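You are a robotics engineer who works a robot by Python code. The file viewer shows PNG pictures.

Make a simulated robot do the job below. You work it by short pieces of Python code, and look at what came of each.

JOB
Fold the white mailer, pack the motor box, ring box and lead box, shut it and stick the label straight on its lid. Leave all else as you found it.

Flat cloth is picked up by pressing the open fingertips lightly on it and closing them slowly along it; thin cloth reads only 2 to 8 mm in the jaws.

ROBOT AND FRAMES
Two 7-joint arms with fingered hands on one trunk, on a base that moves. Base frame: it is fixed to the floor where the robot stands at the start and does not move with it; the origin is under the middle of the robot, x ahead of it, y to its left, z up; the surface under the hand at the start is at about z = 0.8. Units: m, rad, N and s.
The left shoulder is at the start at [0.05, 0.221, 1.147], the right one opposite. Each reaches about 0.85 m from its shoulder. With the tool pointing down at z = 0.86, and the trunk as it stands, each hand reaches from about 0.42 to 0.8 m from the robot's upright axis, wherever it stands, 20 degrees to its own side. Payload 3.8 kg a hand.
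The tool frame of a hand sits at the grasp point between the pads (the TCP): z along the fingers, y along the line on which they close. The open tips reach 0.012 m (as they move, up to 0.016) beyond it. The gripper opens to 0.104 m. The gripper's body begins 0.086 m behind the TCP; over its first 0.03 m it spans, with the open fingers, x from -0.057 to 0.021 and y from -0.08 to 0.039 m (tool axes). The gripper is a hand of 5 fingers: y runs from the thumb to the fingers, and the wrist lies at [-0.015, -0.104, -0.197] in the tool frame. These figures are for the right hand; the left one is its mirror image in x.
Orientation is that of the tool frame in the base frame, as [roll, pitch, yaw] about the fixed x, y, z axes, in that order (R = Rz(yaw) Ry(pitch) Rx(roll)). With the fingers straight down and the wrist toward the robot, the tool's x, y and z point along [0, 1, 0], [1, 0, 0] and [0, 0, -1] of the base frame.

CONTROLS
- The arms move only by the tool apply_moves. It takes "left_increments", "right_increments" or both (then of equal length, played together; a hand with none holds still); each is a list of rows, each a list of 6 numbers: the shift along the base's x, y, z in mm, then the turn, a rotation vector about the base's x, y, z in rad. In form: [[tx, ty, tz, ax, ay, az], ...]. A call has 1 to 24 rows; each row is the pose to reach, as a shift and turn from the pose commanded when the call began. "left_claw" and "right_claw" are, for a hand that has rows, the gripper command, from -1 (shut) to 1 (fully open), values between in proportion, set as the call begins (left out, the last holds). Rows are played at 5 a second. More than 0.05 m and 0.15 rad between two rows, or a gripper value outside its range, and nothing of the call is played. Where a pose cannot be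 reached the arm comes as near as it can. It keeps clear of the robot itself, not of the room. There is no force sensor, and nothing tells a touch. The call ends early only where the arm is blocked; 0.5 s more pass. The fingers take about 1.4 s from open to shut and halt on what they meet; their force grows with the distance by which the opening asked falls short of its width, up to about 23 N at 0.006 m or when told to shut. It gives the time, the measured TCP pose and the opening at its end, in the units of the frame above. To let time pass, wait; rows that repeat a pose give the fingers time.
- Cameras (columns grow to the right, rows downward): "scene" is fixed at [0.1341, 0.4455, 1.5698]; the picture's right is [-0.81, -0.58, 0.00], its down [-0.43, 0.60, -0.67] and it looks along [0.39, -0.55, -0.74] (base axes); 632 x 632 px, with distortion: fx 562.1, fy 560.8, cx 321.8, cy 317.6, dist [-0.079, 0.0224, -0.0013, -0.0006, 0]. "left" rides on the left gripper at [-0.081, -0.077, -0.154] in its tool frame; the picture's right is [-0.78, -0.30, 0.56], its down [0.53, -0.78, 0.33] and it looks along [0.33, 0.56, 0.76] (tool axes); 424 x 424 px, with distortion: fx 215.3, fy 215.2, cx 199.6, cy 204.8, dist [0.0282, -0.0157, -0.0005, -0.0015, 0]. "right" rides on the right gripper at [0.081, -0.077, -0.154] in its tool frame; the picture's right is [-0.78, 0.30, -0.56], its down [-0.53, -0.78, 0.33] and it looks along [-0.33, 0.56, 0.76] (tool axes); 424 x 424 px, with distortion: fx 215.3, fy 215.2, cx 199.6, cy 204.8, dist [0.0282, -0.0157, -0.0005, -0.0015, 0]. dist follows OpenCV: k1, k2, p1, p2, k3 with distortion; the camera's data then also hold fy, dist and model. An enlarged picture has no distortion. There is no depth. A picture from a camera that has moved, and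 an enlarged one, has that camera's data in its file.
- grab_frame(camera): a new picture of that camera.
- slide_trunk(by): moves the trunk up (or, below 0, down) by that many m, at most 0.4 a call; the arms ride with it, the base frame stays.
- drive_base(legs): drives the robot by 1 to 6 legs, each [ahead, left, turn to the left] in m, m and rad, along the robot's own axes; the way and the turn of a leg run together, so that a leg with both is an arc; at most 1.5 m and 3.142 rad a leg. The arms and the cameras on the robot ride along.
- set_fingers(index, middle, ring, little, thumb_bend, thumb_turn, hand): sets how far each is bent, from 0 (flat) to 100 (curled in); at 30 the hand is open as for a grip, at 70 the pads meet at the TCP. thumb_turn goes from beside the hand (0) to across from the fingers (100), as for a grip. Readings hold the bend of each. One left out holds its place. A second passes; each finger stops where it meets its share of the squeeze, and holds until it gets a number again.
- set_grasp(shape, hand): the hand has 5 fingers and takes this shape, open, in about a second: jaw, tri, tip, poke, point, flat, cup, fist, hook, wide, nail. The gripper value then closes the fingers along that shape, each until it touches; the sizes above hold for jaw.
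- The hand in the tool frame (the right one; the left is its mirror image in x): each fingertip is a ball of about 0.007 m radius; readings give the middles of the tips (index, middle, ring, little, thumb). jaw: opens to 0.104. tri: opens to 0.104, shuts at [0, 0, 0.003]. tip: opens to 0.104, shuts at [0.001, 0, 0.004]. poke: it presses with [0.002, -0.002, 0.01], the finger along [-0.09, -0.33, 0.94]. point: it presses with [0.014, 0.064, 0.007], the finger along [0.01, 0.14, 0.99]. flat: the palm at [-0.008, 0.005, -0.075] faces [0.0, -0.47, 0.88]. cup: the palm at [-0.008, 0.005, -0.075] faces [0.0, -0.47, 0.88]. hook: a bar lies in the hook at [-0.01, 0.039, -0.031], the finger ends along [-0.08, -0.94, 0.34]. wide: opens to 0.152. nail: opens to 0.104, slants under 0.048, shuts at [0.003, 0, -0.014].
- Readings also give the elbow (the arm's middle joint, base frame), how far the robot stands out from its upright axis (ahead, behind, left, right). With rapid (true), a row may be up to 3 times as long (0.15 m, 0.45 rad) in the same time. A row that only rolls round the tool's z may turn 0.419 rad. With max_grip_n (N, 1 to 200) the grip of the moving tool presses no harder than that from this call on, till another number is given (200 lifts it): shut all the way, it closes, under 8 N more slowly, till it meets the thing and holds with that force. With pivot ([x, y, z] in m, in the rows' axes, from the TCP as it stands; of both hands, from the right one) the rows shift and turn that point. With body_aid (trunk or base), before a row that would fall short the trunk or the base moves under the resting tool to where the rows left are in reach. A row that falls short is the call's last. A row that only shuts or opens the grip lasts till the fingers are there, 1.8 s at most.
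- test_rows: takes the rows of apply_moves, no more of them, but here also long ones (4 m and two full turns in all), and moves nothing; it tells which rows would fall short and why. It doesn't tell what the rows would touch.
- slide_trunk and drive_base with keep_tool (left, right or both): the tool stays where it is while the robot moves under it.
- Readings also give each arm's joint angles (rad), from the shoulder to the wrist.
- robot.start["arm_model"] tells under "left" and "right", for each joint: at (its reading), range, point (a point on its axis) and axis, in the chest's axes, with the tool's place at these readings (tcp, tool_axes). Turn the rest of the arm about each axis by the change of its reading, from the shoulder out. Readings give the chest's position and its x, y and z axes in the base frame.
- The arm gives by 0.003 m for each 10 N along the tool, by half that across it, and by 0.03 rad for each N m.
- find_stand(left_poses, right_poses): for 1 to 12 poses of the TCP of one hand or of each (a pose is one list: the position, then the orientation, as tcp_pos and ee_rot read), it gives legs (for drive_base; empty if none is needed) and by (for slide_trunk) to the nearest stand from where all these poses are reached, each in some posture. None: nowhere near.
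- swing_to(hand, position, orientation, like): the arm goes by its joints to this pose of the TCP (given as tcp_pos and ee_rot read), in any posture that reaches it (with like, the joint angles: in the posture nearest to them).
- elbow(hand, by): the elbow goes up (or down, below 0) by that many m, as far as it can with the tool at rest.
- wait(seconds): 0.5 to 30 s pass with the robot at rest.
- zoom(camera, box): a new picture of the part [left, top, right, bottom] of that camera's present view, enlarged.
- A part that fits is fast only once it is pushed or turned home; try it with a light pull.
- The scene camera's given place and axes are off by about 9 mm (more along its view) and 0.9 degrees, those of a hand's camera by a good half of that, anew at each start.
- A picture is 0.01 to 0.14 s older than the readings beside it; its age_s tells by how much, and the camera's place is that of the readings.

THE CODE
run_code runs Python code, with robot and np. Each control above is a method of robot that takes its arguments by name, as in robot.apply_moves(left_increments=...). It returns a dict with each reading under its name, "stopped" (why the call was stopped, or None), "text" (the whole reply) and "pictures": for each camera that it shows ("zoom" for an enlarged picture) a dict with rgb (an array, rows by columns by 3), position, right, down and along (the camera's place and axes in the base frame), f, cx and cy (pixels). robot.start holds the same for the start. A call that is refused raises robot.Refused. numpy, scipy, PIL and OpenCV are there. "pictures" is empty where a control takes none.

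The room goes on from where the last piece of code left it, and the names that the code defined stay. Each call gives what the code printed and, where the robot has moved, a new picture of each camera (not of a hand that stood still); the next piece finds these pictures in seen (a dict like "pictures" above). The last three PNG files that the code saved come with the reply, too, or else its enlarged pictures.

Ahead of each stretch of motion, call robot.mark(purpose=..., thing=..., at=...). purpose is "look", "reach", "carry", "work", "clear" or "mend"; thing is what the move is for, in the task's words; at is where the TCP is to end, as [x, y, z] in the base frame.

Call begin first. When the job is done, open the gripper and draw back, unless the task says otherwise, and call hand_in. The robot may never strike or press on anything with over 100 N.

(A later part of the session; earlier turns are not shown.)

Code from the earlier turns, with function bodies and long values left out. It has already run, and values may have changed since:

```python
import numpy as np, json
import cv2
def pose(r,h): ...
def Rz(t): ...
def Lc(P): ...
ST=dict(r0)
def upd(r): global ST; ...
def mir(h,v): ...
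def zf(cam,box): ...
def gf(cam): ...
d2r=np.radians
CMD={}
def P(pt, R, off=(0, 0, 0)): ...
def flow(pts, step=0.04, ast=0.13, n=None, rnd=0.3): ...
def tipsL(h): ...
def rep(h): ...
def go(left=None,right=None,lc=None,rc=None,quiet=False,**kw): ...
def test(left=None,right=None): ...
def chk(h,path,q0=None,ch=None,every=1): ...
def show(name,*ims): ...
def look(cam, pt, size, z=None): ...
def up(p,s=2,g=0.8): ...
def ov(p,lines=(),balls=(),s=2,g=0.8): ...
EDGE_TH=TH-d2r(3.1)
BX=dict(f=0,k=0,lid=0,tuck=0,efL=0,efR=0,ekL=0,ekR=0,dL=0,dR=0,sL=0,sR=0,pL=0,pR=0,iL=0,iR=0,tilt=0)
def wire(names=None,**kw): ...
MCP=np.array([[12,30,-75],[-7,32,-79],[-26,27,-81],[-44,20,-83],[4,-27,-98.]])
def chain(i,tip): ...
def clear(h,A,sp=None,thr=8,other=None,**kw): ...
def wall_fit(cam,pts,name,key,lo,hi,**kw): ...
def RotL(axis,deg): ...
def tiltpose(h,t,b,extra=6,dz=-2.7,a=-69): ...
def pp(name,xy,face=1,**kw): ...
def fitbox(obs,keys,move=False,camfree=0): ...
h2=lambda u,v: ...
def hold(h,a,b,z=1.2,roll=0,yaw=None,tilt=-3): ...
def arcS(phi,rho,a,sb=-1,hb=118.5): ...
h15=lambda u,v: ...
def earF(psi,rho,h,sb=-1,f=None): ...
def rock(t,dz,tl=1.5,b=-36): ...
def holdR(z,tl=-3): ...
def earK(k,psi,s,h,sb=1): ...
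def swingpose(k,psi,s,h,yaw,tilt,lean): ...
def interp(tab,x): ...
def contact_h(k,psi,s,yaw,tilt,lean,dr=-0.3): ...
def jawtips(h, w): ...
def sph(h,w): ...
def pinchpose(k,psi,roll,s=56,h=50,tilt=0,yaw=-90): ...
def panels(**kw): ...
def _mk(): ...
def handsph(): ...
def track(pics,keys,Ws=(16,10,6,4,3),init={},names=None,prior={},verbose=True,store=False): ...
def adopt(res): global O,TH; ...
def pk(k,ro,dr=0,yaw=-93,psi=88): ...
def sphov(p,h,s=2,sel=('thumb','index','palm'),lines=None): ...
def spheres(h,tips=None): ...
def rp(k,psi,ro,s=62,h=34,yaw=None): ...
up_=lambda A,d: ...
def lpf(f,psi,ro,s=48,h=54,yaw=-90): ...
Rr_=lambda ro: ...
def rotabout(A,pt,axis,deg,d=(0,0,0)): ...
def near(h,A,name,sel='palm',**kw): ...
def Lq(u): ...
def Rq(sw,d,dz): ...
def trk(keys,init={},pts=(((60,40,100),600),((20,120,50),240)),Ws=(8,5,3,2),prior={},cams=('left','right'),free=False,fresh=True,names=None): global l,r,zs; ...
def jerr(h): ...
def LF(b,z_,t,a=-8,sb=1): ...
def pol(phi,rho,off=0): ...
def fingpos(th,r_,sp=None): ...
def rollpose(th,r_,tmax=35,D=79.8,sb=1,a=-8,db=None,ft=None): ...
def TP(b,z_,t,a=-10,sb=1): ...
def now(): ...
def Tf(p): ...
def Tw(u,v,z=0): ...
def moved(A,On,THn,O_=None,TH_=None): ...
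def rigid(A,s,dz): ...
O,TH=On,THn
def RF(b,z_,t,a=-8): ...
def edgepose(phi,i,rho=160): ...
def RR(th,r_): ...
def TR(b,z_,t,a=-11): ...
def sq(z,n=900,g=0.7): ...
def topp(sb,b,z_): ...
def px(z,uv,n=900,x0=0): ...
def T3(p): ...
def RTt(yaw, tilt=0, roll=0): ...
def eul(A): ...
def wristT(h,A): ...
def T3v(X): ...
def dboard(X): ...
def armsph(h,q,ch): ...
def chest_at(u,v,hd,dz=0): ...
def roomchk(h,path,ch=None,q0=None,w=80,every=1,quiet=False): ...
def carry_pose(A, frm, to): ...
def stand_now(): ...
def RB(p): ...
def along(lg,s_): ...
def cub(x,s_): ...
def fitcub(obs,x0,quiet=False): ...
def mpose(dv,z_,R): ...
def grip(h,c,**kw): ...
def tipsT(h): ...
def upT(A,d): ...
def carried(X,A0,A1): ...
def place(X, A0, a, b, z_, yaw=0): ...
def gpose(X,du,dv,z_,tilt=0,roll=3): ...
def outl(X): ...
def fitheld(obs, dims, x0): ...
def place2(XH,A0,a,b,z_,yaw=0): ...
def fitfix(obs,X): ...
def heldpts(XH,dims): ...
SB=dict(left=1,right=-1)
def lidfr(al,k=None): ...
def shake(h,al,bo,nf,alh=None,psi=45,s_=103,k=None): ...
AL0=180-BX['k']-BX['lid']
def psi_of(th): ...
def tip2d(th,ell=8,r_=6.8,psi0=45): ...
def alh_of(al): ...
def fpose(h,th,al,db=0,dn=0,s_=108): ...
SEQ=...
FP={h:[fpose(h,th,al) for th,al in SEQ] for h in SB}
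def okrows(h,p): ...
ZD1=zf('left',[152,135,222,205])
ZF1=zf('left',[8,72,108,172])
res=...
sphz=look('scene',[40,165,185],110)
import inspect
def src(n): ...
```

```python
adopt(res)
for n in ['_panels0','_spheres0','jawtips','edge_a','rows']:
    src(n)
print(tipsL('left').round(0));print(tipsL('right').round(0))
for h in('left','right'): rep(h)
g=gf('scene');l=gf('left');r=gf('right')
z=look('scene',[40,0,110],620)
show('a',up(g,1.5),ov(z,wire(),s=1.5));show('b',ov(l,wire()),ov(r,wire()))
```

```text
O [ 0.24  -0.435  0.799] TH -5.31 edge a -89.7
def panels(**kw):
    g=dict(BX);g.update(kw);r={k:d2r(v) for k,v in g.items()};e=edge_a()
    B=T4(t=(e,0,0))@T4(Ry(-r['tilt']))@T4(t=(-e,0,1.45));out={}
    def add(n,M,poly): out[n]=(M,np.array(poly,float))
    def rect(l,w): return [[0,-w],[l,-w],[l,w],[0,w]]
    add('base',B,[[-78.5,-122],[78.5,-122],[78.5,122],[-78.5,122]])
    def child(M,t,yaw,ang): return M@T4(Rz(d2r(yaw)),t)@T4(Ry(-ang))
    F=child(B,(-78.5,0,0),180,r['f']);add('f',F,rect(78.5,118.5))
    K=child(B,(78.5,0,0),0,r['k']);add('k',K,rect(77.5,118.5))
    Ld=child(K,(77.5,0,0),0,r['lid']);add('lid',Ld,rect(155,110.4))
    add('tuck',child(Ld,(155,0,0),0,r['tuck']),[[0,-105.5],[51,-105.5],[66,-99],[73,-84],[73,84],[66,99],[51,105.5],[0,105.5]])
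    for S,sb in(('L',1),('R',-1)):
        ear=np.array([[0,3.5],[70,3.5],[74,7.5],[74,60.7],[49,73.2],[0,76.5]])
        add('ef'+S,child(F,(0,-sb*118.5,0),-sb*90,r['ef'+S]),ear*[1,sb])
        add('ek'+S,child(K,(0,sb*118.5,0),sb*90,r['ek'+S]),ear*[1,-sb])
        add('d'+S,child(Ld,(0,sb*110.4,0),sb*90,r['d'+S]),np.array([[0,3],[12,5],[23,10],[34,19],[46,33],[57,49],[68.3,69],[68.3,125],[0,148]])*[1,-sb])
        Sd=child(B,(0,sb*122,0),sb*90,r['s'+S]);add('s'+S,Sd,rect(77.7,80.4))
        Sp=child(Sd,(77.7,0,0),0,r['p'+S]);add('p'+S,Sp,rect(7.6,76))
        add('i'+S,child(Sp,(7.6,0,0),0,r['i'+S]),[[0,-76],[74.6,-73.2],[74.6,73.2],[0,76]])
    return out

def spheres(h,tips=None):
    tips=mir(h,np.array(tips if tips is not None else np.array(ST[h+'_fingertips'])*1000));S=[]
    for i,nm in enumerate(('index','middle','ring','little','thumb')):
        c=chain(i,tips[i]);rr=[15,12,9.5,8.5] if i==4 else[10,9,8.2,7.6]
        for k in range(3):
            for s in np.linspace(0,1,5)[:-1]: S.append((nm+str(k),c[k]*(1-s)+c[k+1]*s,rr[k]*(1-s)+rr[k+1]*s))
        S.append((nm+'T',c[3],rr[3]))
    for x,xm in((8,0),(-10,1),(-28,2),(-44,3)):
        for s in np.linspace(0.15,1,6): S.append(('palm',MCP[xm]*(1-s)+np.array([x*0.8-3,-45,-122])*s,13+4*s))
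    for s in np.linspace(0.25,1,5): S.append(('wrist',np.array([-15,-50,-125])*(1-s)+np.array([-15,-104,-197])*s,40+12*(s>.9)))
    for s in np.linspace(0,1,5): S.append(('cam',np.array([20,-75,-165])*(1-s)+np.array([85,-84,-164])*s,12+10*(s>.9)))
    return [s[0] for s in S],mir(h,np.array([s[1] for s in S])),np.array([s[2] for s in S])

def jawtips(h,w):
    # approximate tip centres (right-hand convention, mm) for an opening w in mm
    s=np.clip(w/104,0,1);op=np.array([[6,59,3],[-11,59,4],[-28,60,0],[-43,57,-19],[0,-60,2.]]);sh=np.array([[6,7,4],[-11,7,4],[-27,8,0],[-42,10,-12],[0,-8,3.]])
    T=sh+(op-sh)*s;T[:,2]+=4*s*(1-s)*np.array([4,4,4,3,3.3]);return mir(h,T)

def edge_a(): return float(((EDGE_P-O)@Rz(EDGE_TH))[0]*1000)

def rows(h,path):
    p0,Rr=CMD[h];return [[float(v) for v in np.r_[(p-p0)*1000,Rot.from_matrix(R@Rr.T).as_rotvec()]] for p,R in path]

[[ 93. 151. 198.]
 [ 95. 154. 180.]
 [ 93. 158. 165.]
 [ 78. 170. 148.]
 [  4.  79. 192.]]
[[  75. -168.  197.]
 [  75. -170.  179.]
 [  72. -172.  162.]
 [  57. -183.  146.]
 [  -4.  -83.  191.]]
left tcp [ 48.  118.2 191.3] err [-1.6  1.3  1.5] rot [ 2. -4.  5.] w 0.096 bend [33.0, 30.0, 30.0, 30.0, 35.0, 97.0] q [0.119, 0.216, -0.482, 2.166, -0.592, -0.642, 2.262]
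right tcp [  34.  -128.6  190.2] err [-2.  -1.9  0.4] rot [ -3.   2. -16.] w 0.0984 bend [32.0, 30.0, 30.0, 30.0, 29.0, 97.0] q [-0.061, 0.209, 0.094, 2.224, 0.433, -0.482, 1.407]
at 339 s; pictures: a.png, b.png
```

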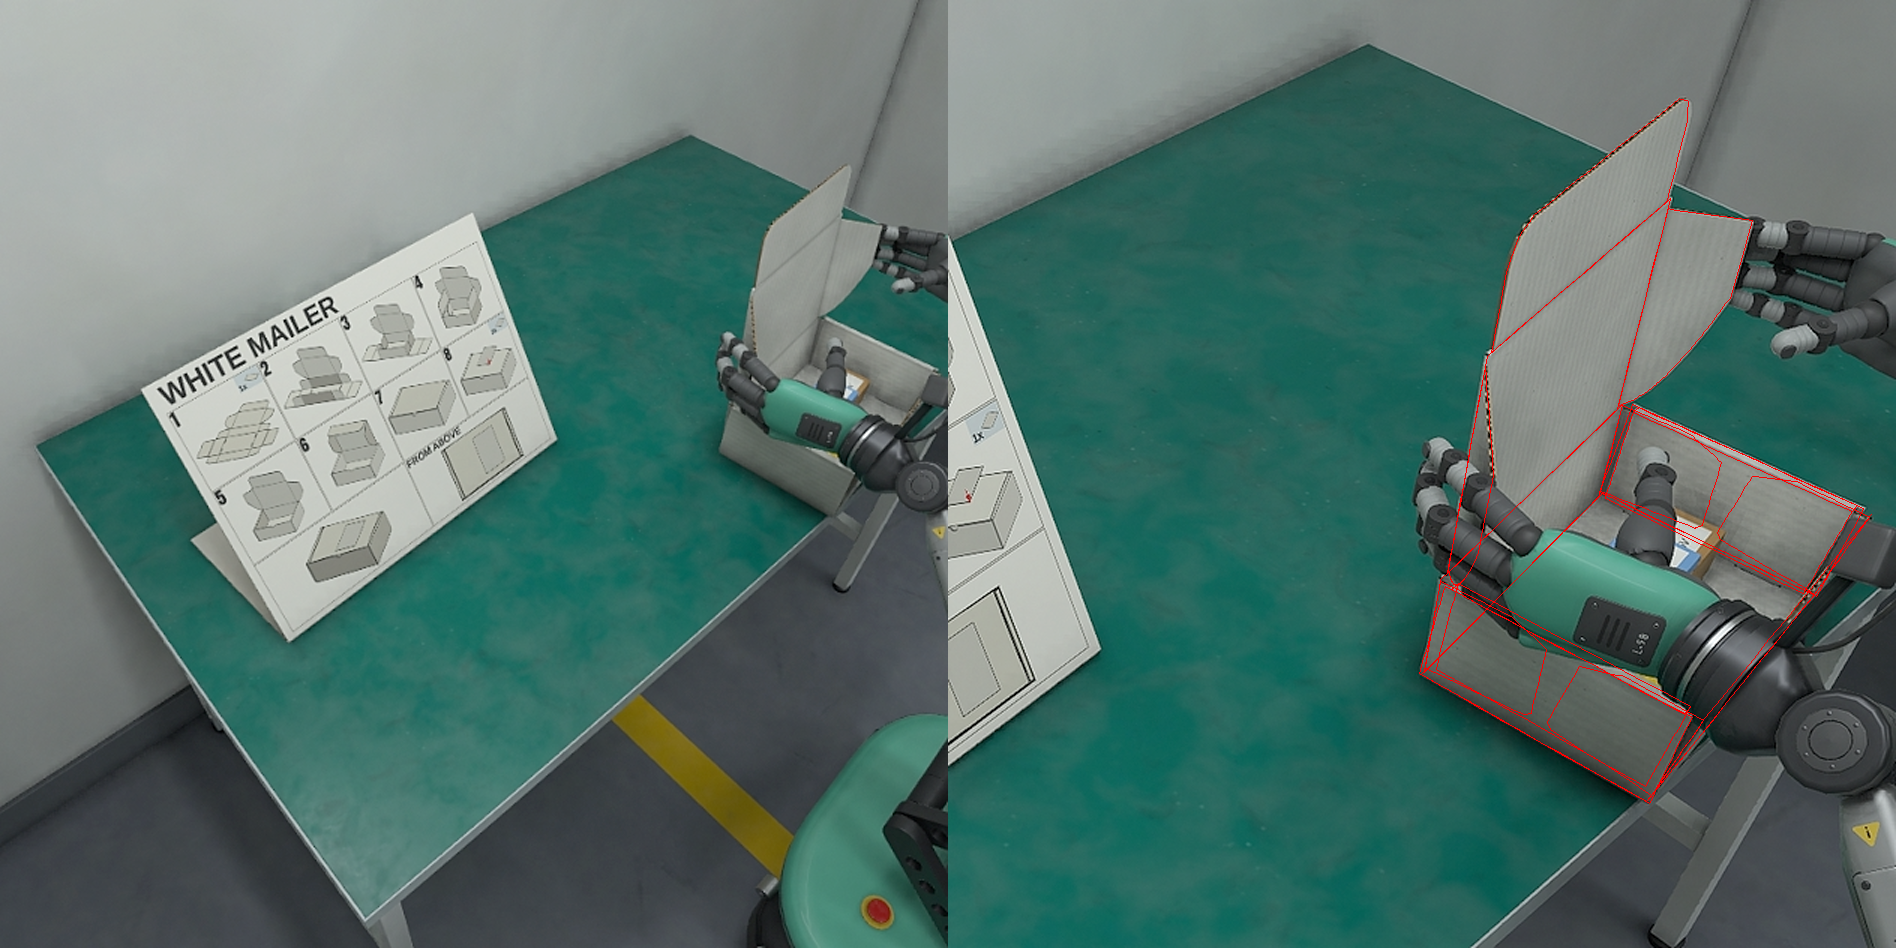

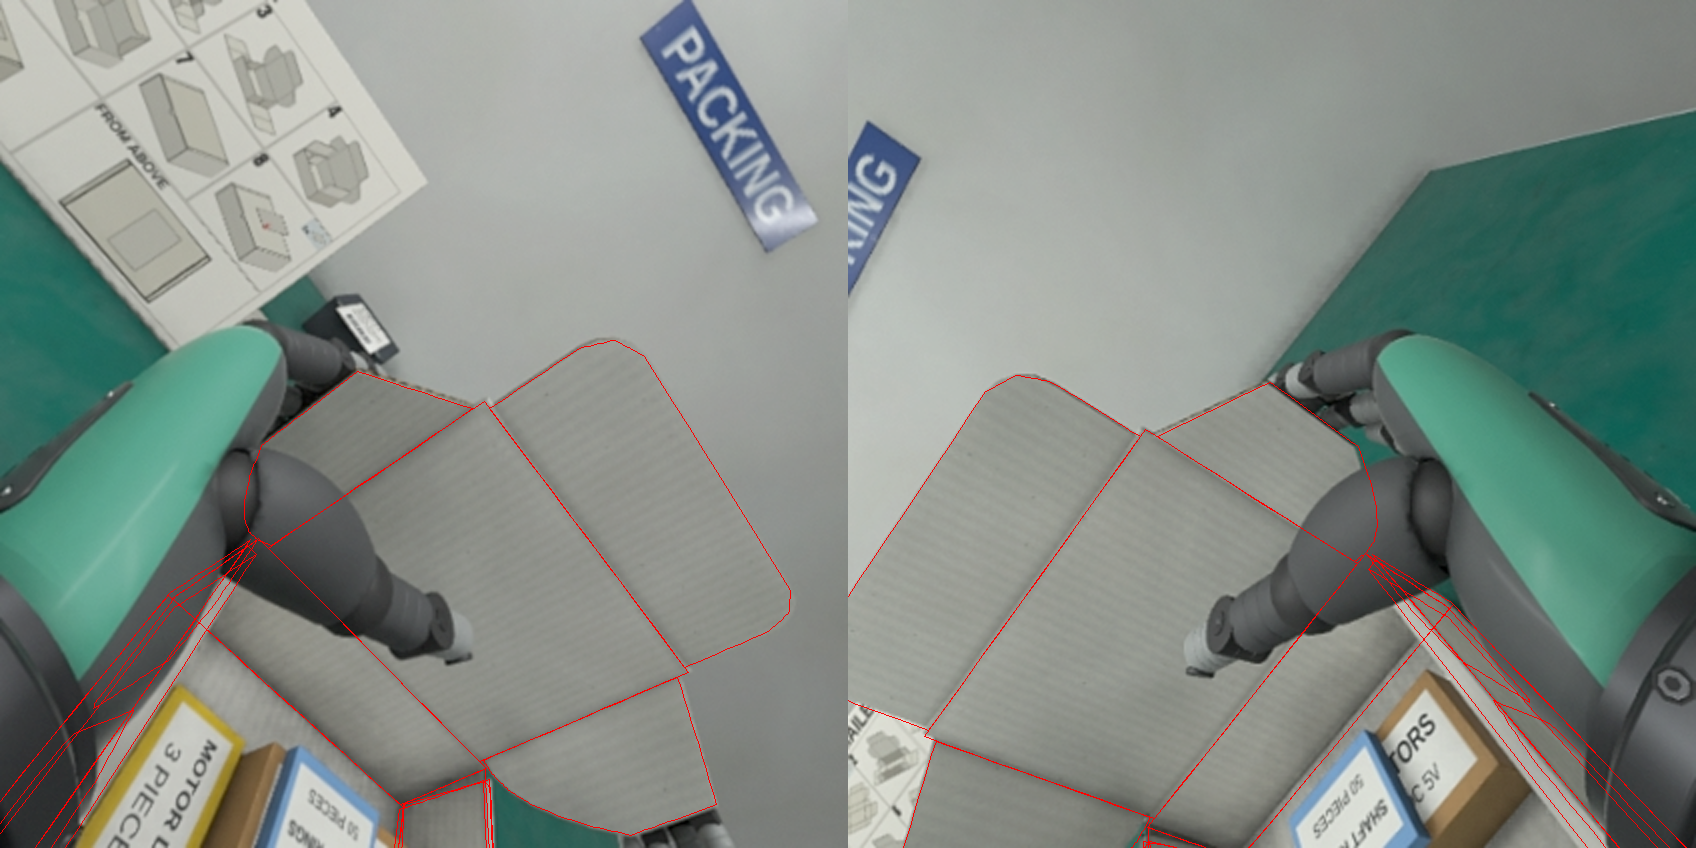

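```python
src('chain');print(MCP)
def topview(name,states,rng=(-140,220,-230,230),sc=2.2):
    Hh=int((rng[1]-rng[0])*sc);Wd=int((rng[3]-rng[2])*sc);ims=[]
    for (AL,AR,sL,sR,kw) in states:
        im=np.full((Hh,Wd,3),255,np.uint8);f=lambda p:(int((rng[3]-p[1])*sc),int((rng[1]-p[0])*sc))
        for L in wire(**kw):
            for i in range(len(L)-1): cv2.line(im,f(L[i]),f(L[i+1]),(200,0,0),1)
        for A,s in((AL,sL),(AR,sR)):
            if A is None: continue
            nm,C,r=s;X=Lc(C/1000@A[1].T+A[0])
            for n,x,rr in zip(nm,X,r):
                col={'ind':(0,0,255),'mid':(0,150,0),'rin':(200,150,0),'lit':(150,0,200),'thu':(0,150,150)}.get(n[:3],(150,150,150))
                cv2.circle(im,f(x),int(rr*sc),col,1)
        e=[Lc(Tw(0,v,0)) for v in(-400,600)];cv2.line(im,f(e[0]),f(e[1]),(0,0,0),1)
        ims.append(im)
    show(name,*ims)
SL=spheres('left');SR=spheres('right')
topview('a',[(pose(ST,'left'),pose(ST,'right'),SL,SR,{})])
for h,s in(('left',SL),('right',SR)):
    print(h,clear(h,pose(ST,h),sp=s,thr=15))
    t,R=pose(ST,h);tips=mir(h,np.array(ST[h+'_fingertips'])*1000)
    for i in range(5): print(i,Lc(mir(h,np.array(chain(i,tips[i])))/1000@R.T+t).round(0).tolist())
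```

```text
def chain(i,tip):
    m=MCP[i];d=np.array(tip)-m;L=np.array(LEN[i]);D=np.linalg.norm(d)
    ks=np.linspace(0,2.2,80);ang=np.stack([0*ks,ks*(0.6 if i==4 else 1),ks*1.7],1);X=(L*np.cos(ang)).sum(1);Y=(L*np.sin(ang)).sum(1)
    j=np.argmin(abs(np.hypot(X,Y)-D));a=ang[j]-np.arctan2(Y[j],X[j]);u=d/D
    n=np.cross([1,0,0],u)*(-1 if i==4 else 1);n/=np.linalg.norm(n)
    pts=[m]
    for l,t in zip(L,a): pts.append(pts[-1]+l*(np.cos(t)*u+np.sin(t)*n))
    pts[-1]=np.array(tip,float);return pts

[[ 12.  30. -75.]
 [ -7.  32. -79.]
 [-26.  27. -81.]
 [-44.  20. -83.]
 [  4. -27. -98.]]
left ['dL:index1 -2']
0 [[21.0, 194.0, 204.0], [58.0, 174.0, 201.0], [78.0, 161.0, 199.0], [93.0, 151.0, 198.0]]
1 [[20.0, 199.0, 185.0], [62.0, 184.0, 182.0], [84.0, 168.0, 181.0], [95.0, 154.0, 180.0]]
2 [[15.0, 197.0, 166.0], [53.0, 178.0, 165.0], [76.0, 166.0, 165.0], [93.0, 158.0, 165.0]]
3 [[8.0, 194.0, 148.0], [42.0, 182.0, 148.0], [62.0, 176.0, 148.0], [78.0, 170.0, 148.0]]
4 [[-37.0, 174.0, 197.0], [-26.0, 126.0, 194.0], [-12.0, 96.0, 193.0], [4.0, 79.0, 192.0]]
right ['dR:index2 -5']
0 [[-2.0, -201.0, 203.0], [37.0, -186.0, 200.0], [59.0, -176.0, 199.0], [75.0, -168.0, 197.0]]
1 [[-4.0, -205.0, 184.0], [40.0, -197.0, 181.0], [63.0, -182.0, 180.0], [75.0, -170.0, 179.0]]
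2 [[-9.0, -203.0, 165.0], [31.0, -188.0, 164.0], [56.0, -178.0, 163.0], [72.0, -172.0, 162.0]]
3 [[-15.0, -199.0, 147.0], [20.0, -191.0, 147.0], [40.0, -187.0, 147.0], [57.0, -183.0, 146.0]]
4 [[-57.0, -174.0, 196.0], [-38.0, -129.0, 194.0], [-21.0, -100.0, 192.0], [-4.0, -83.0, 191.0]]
at 339 s; pictures: a.png
```

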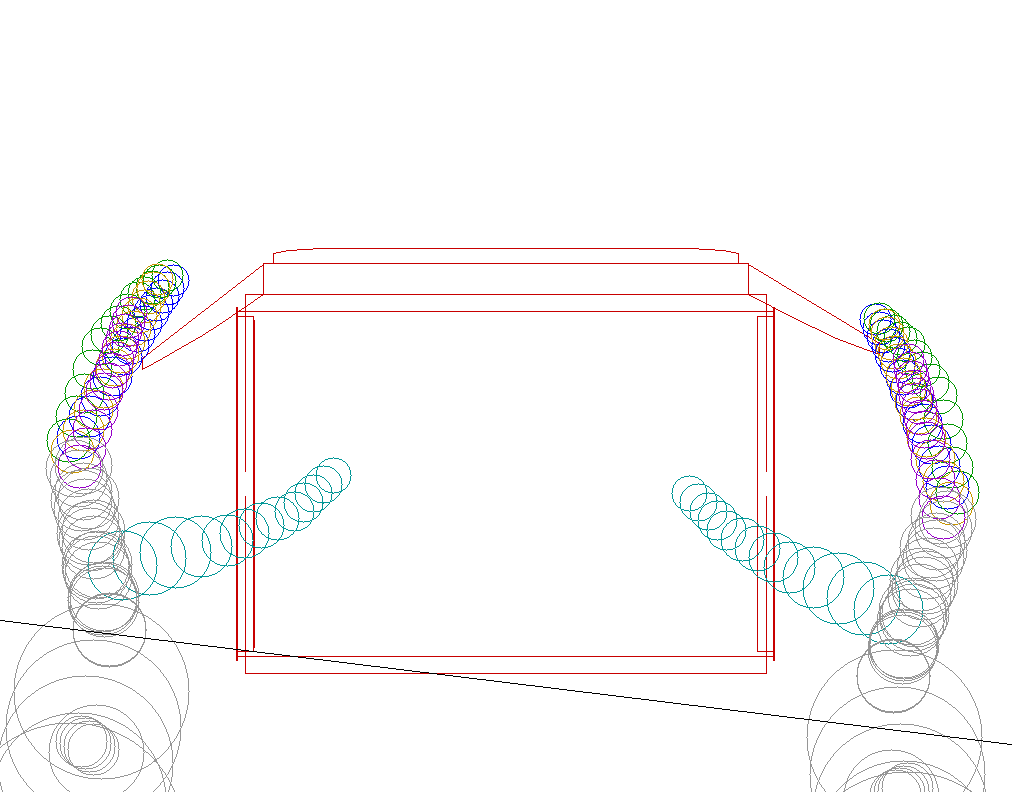

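```python
def Rpsi(h,psi,pitch=0,yaw=0):
    sb=SB[h];p=d2r(psi);bh=np.array([0,sb,0.]);nh=np.array([-np.cos(d2r(pitch)),0,-np.sin(d2r(pitch))])
    y=np.cos(p)*bh-np.sin(p)*nh;z_=-np.sin(p)*bh-np.cos(p)*nh;return Rz(TH+d2r(yaw))@np.c_[np.cross(y,z_),y,z_]
IT={h:np.array(ST[h+'_fingertips'])[0]*1000 for h in('left','right')};print(IT)
for h in('left','right'):
    R=CMD[h][1];print(h,(Rz(TH).T@R).round(3).tolist(),Lc(CMD[h][0]+R@IT[h]/1000).round(1))
A1={'left':P([114,139,197],Rpsi('left',42),IT['left']),'right':P([110,-141,197],Rpsi('right',41),IT['right'])}
P1={h:flow([CMD[h],A1[h]],n=5) for h in A1}
for h in A1: print(okrows(h,P1[h]));chk(h,P1[h],every=4)
test(P1['left'],P1['right'])
topview('a',[(A1['left'],A1['right'],SL,SR,dict(dL=52,dR=52,da=6))],rng=(-260,200,-230,230),sc=2)
```

```text
{'left': array([-7. , 55.2,  4.4]), 'right': array([ 8. , 56.2,  4.1])}
left [[-0.017, 0.756, 0.655], [0.001, 0.655, -0.756], [-1.0, -0.013, -0.012]] [ 94.3 149.7 196.1]
right [[0.017, 0.678, 0.735], [-0.001, -0.735, 0.678], [1.0, -0.013, -0.012]] [  77.3 -165.2  197.1]
True
0 [ 0.13  0.18 -0.49  2.13 -0.63 -0.64  2.27] e0.0 elb [-407.  366.   58.] wr [-156.  189.  178.]
4 [ 0.16  0.03 -0.5   2.03 -0.84 -0.66  2.33] e0.0 elb [-401.  321.   56.] wr [-143.  155.  175.]
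True
0 [-0.03  0.2   0.07  2.19  0.43 -0.47  1.4 ] e0.0 elb [-482. -173.   61.] wr [-174. -177.  178.]
4 [ 0.06  0.1   0.02  2.11  0.32 -0.47  1.38] e0.0 elb [-455. -142.   56.] wr [-147. -152.  174.]
every row is in reach
left fingertips at the last pose, as now bent (base frame): [[0.369, -0.301, 0.996], [0.369, -0.304, 0.979], [0.367, -0.3, 0.963], [0.352, -0.288, 0.947], [0.281, -0.383, 0.99]]
right fingertips at the last pose, as now bent (base frame): [[0.337, -0.589, 0.993], [0.337, -0.587, 0.976], [0.334, -0.589, 0.96], [0.317, -0.599, 0.945], [0.267, -0.491, 0.988]]
at 339 s; pictures: scene, a.png
```

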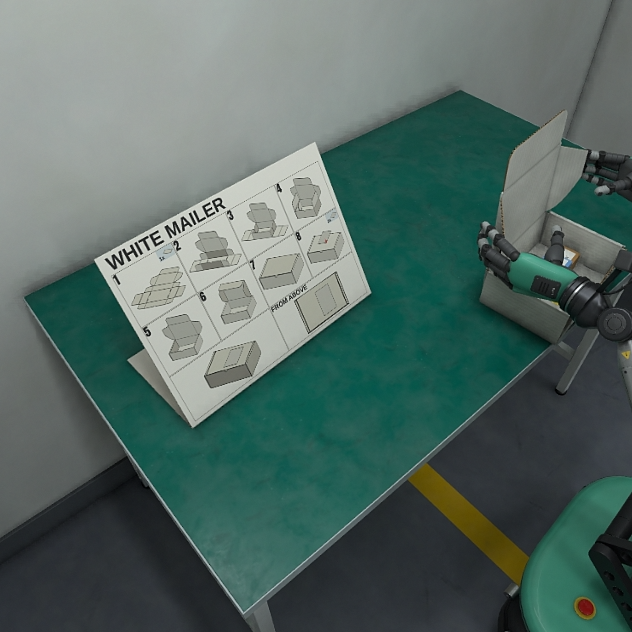

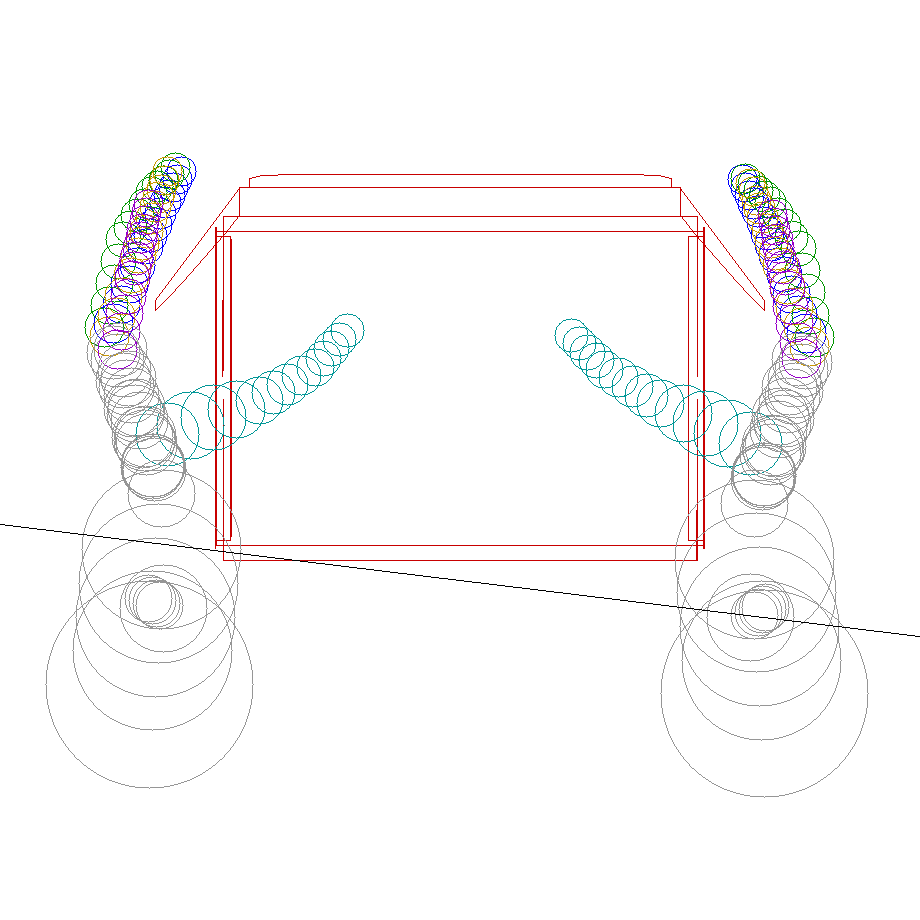

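```python
print([j['range'] for j in robot.start['arm_model']['left']['joints']] if 'joints' in robot.start['arm_model']['left'] else robot.start['arm_model']['left'].keys())
A1={'left':P([114,135,197],Rpsi('left',42),IT['left']),'right':P([110,-137,197],Rpsi('right',41),IT['right'])}
P1={h:flow([CMD[h],A1[h]],n=5) for h in A1}
robot.mark(purpose='work',thing='dust flaps of the mailer lid',at=[float(x) for x in A1['right'][0]])
go(P1['left'],P1['right'])
res=trk(['k','lid','dL','dR'],init=dict(da=15,dL=54,dR=54),pts=(((60,40,100),600),((0,120,50),260)),Ws=(16,12,8,5,3,2));print(res)
print(tipsL('left').round(0));print(tipsL('right').round(0))
```

```text
dict_keys(['at', 'range', 'point', 'axis', 'slides', 'tcp', 'tool_axes'])
TEXT ["left joints allow a turn about the tool's z of: [5.934, -1.222]", "right joints allow a turn about the tool's z of: [2.443, -5.585]"]
left tcp [ 72.3  98.8 191.4] err [-1.5  1.8  1.4] rot [2. 2. 4.] w 0.0952 bend [33.0, 30.0, 30.0, 30.0, 35.0, 97.0] q [0.25, 0.166, -0.604, 2.032, -0.848, -0.784, 2.48]
right tcp [ 68.7 -97.4 189.3] err [-1.4 -0.2  0.3] rot [-5.  3. -9.] w 0.1039 bend [30.0, 30.0, 30.0, 30.0, 30.0, 97.0] q [0.054, 0.162, -0.024, 2.126, 0.183, -0.459, 1.562]
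{'da': 13.2, 'db': 12.0, 'dz': 0.0, 'rx': -0.0, 'ry': -0.0, 'rz': 5.8, 'k': 97.2, 'lid': -20.3, 'dL': 57.8, 'dR': 45.6} off [-0.4  0.6  0.2  0.4  0.   4.2] n 129 med 0.37 inl 0.99
{'da': 13.2, 'db': 12.0, 'dz': 0.0, 'rx': -0.0, 'ry': -0.0, 'rz': 5.8, 'k': 97.2, 'lid': -20.3, 'dL': 57.8, 'dR': 45.6}
[[112. 137. 198.]
 [114. 140. 181.]
 [112. 144. 165.]
 [ 96. 154. 149.]
 [ 33.  54. 191.]]
[[ 108. -140.  196.]
 [ 109. -140.  179.]
 [ 107. -142.  162.]
 [  91. -153.  146.]
 [  32.  -51.  189.]]
at 341 s; pictures: scene, right, left, a.png, b.png
```

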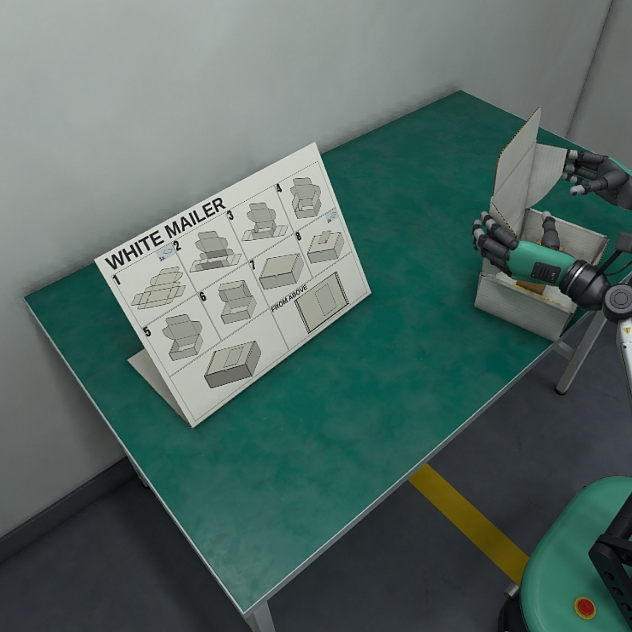

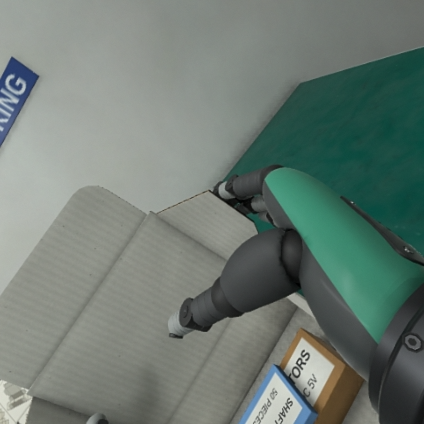

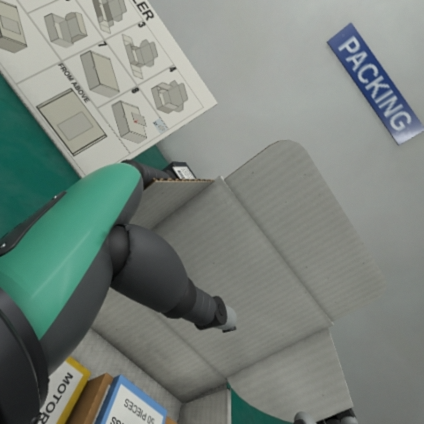

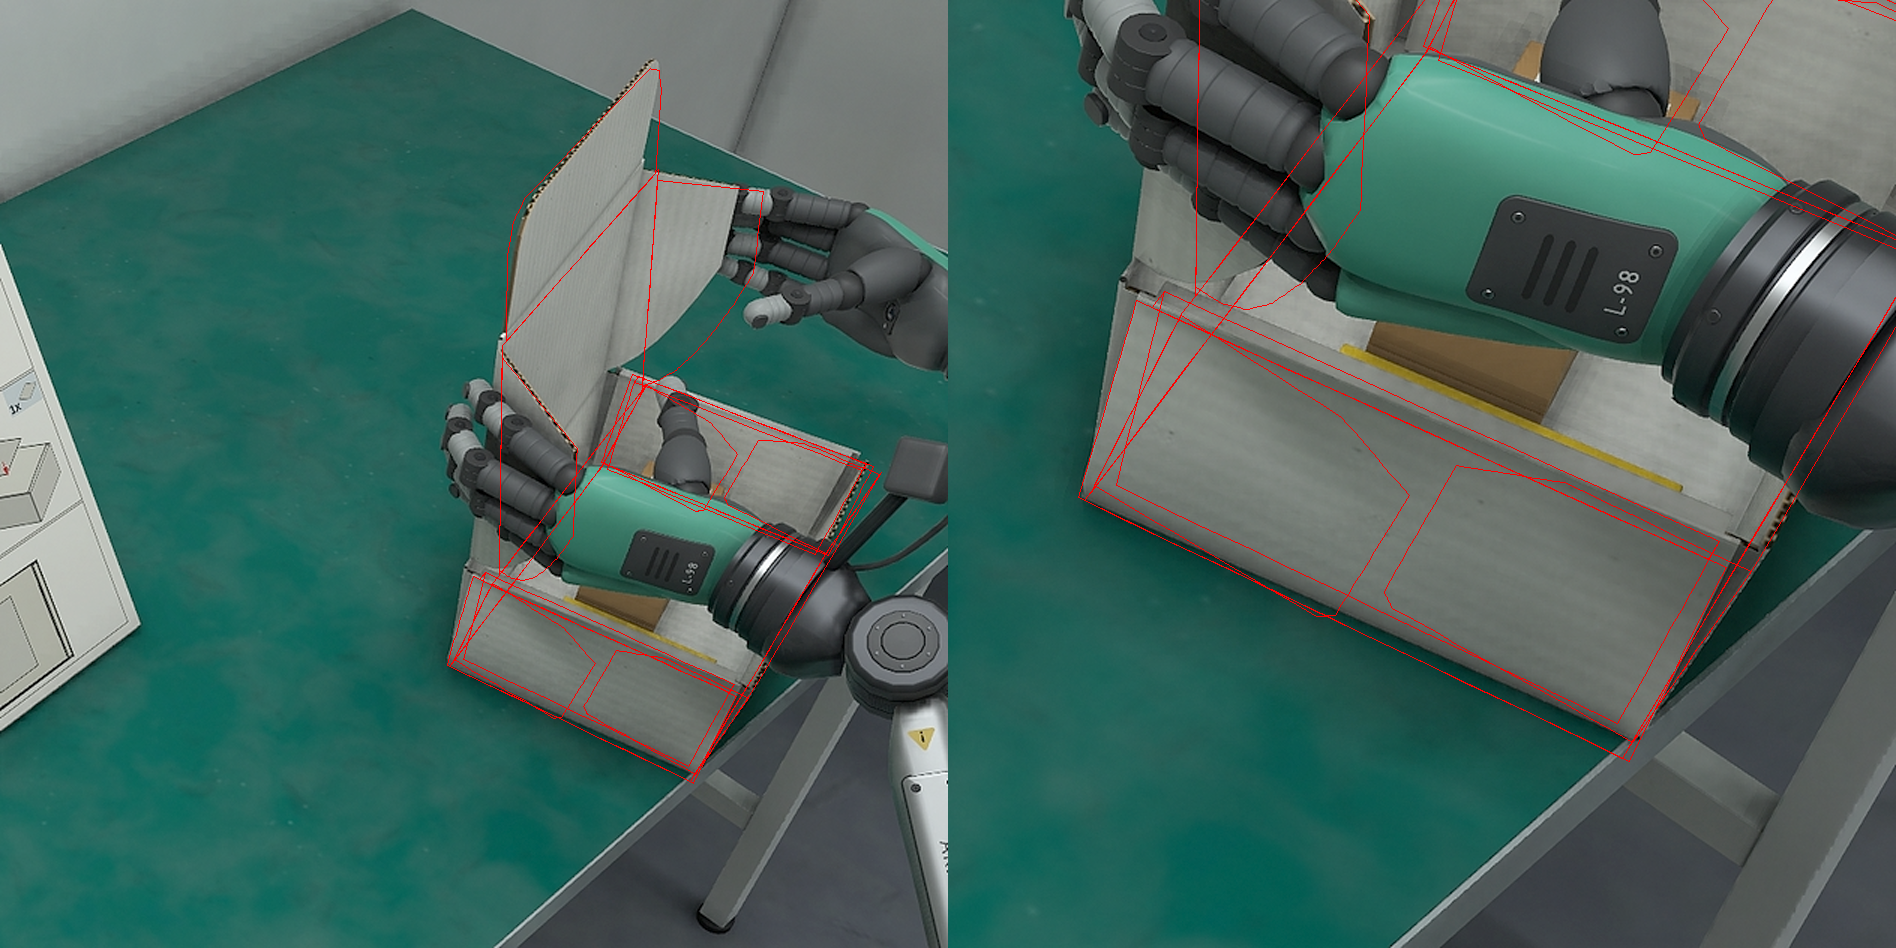

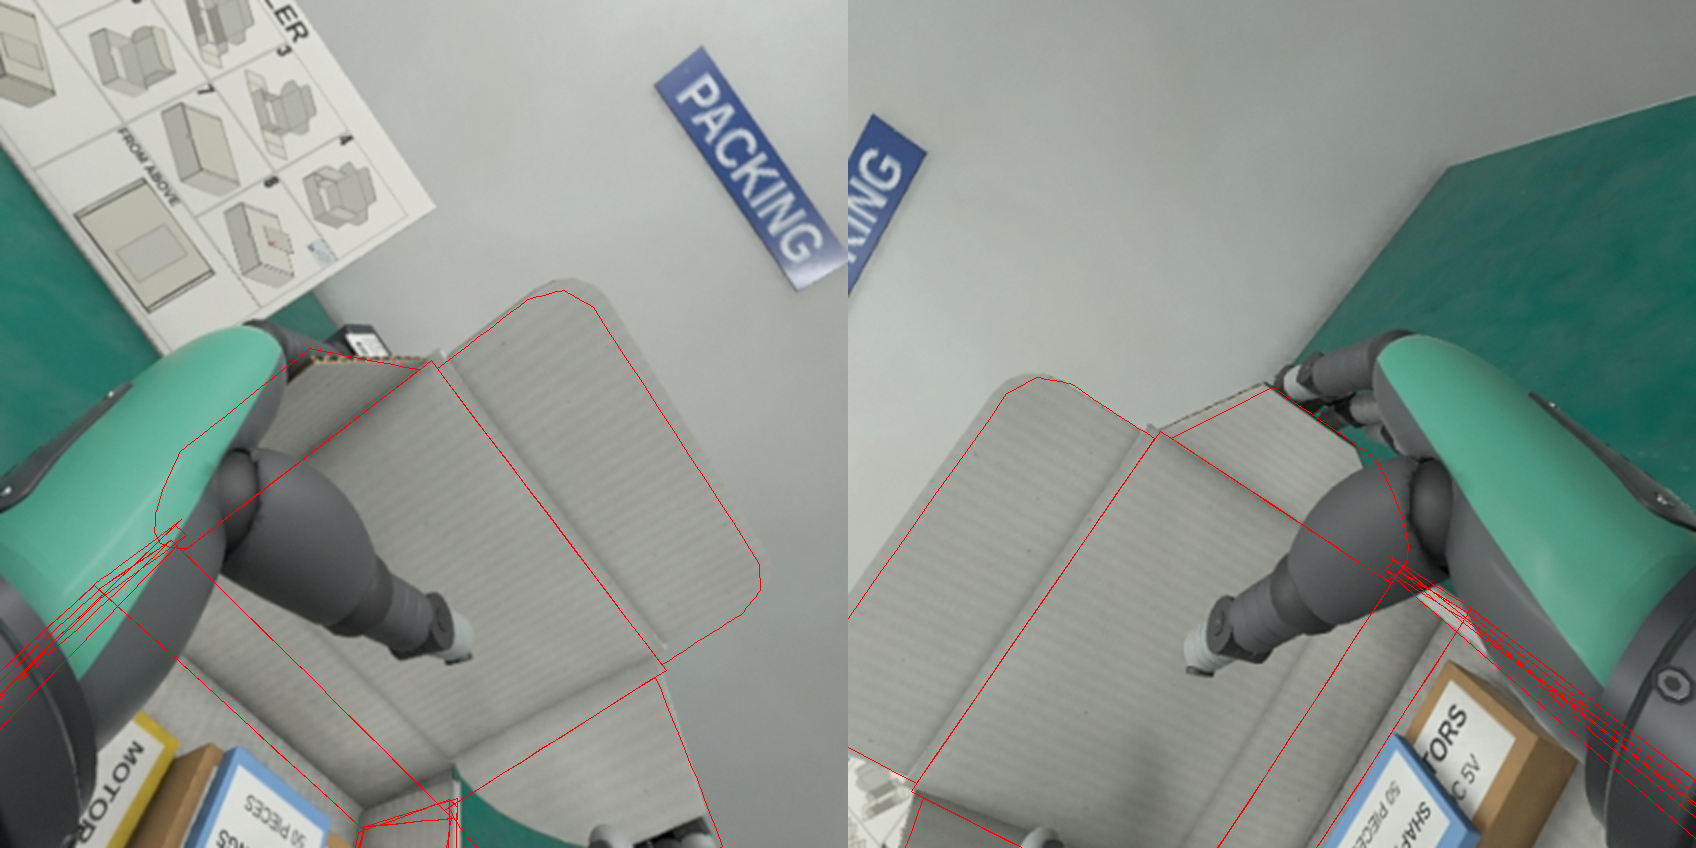

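```python
best=None
for ini in [dict(da=22,db=14,rz=8,dL=70,dR=38),dict(da=18,db=10,rz=6,dL=65,dR=42),dict(da=25,db=16,rz=10,dL=75,dR=35)]:
    res=trk(['dL','dR'],init=ini,Ws=(10,8,5,3,2),fresh=False);print(res)
res=trk(['k','lid','dL','dR'],init=res,Ws=(4,3,2),fresh=False,prior=dict(k=1,lid=0.5));print(res)
```

```text
{'da': 19.0, 'db': 9.6, 'dz': 0.0, 'rx': -0.0, 'ry': 0.0, 'rz': 8.3, 'dL': 58.2, 'dR': 42.4} off [-1.3  0.9  2.1  1.9  1.1  1.9] n 160 med 0.36 inl 1.00
{'da': 19.0, 'db': 9.6, 'dz': 0.0, 'rx': -0.0, 'ry': 0.0, 'rz': 8.3, 'dL': 58.2, 'dR': 42.4}
{'da': 19.0, 'db': 9.6, 'dz': 0.0, 'rx': -0.0, 'ry': 0.0, 'rz': 8.3, 'dL': 58.2, 'dR': 42.3} off [-1.3  0.9  2.1  1.9  1.1  1.9] n 160 med 0.37 inl 1.00
{'da': 19.0, 'db': 9.6, 'dz': 0.0, 'rx': -0.0, 'ry': 0.0, 'rz': 8.3, 'dL': 58.2, 'dR': 42.3}
{'da': 22.7, 'db': 5.8, 'dz': 0.0, 'rx': -0.0, 'ry': 0.0, 'rz': 9.6, 'dL': 49.6, 'dR': 44.6} off [-4.4 -0.5 -0.2  0.9  1.4  0.1] n 142 med 0.48 inl 0.99
{'da': 22.7, 'db': 5.8, 'dz': 0.0, 'rx': -0.0, 'ry': 0.0, 'rz': 9.6, 'dL': 49.6, 'dR': 44.6}
{'da': 19.5, 'db': 7.6, 'dz': 0.1, 'rx': 0.0, 'ry': -0.0, 'rz': 8.3, 'k': 84.8, 'lid': -1.7, 'dL': 58.2, 'dR': 45.2} off [-1.   1.6  1.6 -0.3  1.2  1.2] n 201 med 0.26 inl 1.00
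{'da': 19.5, 'db': 7.6, 'dz': 0.1, 'rx': 0.0, 'ry': -0.0, 'rz': 8.3, 'k': 84.8, 'lid': -1.7, 'dL': 58.2, 'dR': 45.2}
at 341 s; pictures: a.png, b.png
```

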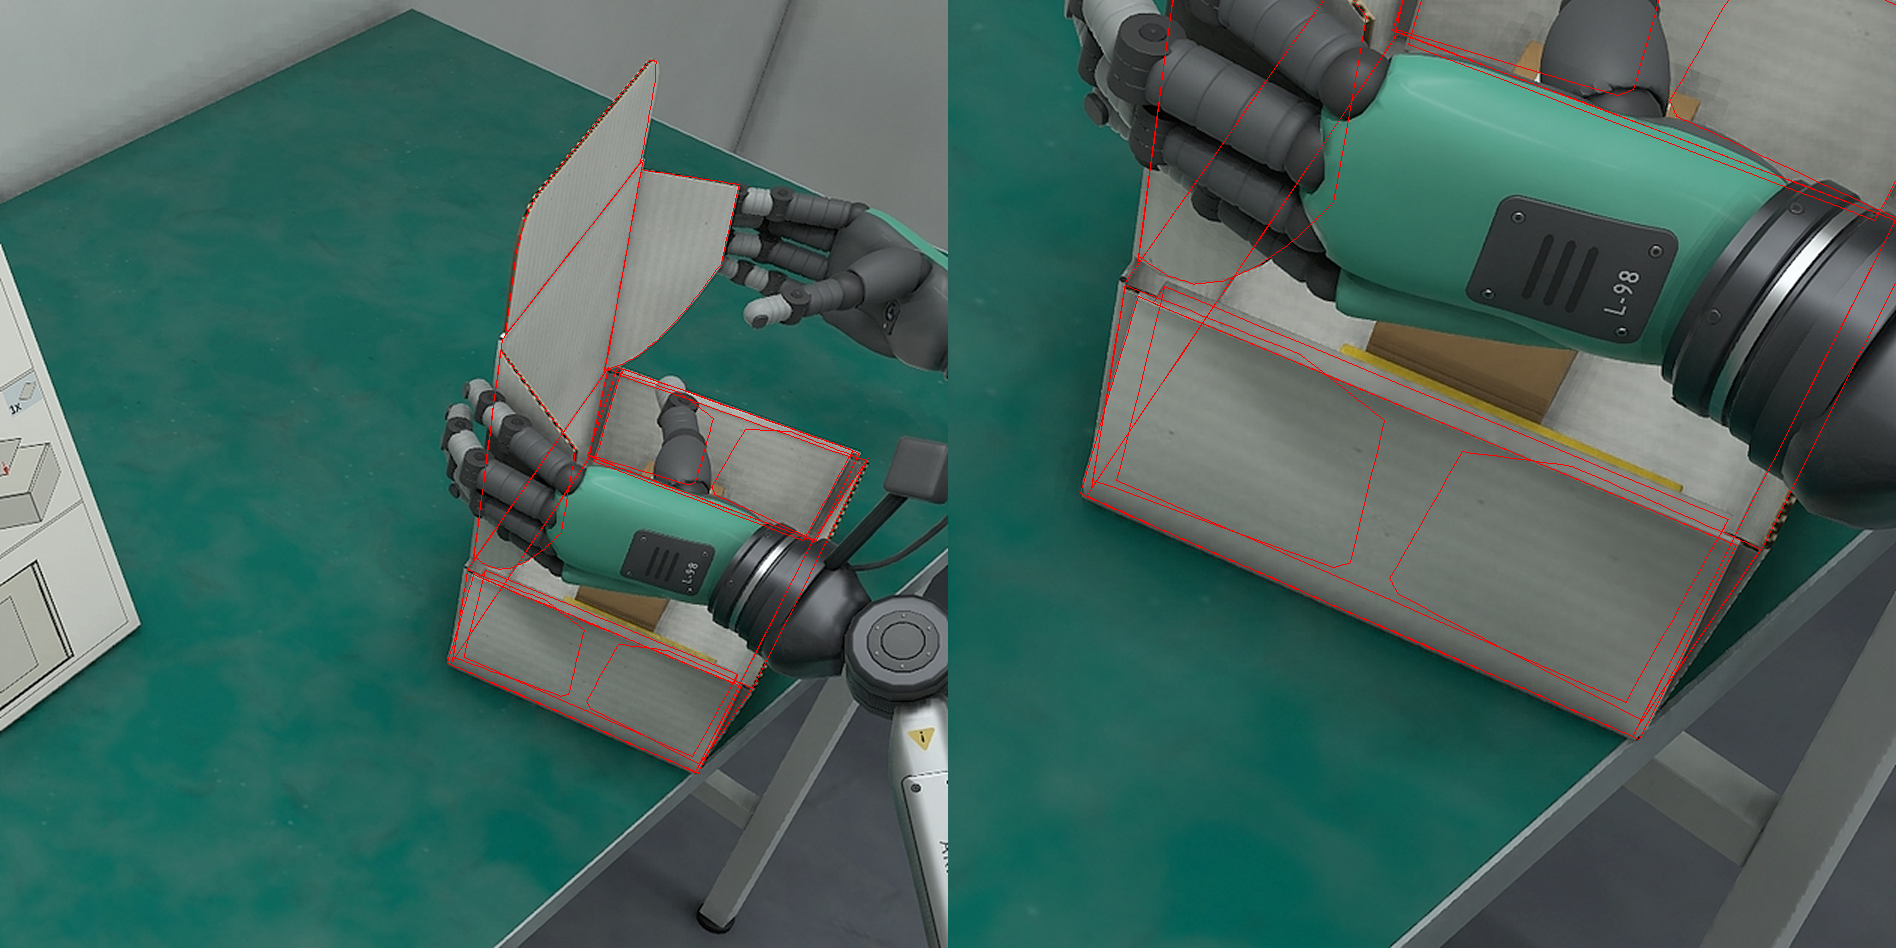

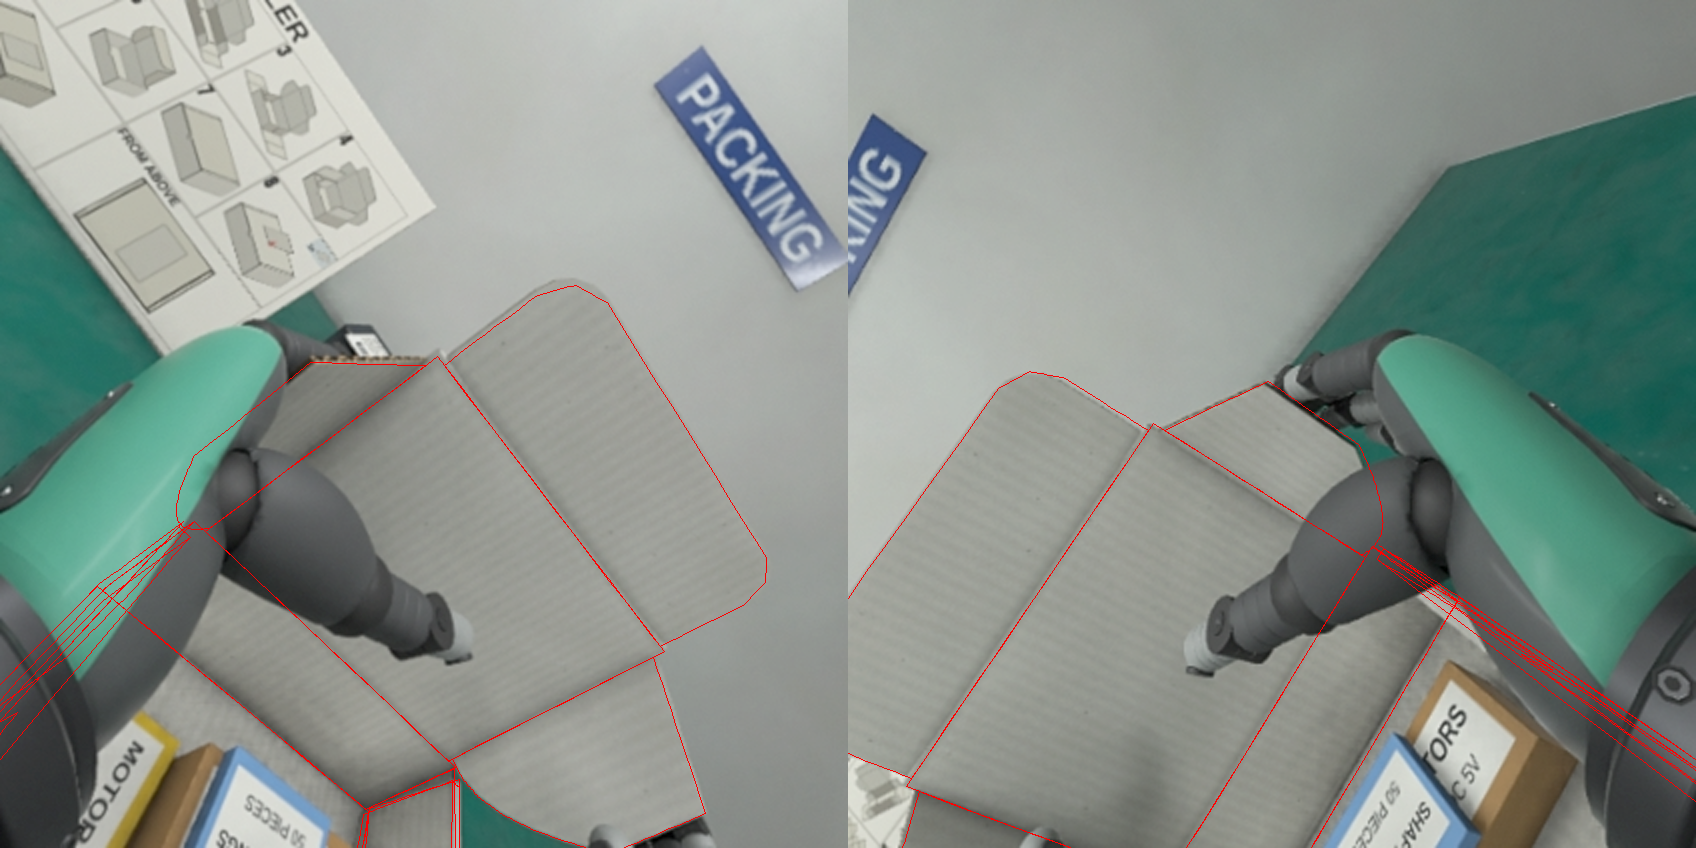

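```python
adopt(res)
print('box in table frame',Tf(O), np.degrees(TH-EDGE_TH))
robot.mark(purpose='work',thing='dust flaps of the mailer lid',at=[float(x) for x in CMD['left'][0]])
r_=upd(robot.set_fingers(hand='left',index=10,middle=6,ring=5,little=3,thumb_bend=66))
print(r_.get('stopped'));rep('left');print(np.array(ST['left_fingertips'])*1000)
print(tipsL('left').round(0));print(tipsL('right').round(0))
res=trk(['k','lid','dL','dR'],init=dict(dL=52,dR=43),pts=(((60,40,100),600),((40,130,150),240)),Ws=(8,5,3,2),prior=dict(k=1,lid=0.5))
```

```text
O [ 0.26  -0.429  0.799] TH 2.99 edge a -108.1
box in table frame [108.111  61.31 ] 15.2
None
left tcp [ 65.6  79.8 191.5] err [-1.1 -0.8  1.5] rot [-2.  0. -2.] w 0.0683 bend [21.0, 9.0, 5.0, 5.0, 37.0, 100.0] q [0.251, 0.164, -0.604, 2.028, -0.846, -0.778, 2.482]
[[ -4.4  69.7  -1.6]
 [ 11.   93.9  -9.4]
 [ 32.3  92.1 -18. ]
 [ 50.8  74.1 -32.9]
 [ -5.2 -14.    3.1]]
[[118. 125. 196.]
 [132. 147. 180.]
 [125. 152. 159.]
 [102. 152. 141.]
 [ 57.  68. 197.]]
[[  64. -150.  195.]
 [  68. -158.  179.]
 [  65. -160.  162.]
 [  48. -168.  146.]
 [   3.  -59.  189.]]
{'da': 0.8, 'db': -0.5, 'dz': 0.1, 'rx': 0.0, 'ry': -0.0, 'rz': 1.2, 'k': 84.8, 'lid': -1.3, 'dL': 57.7, 'dR': 51.9} off [-1.9  2.3  1.6  0.2  0.7  0.1] n 223 med 0.27 inl 1.00
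at 343 s; pictures: scene, left, a.png, b.png
```

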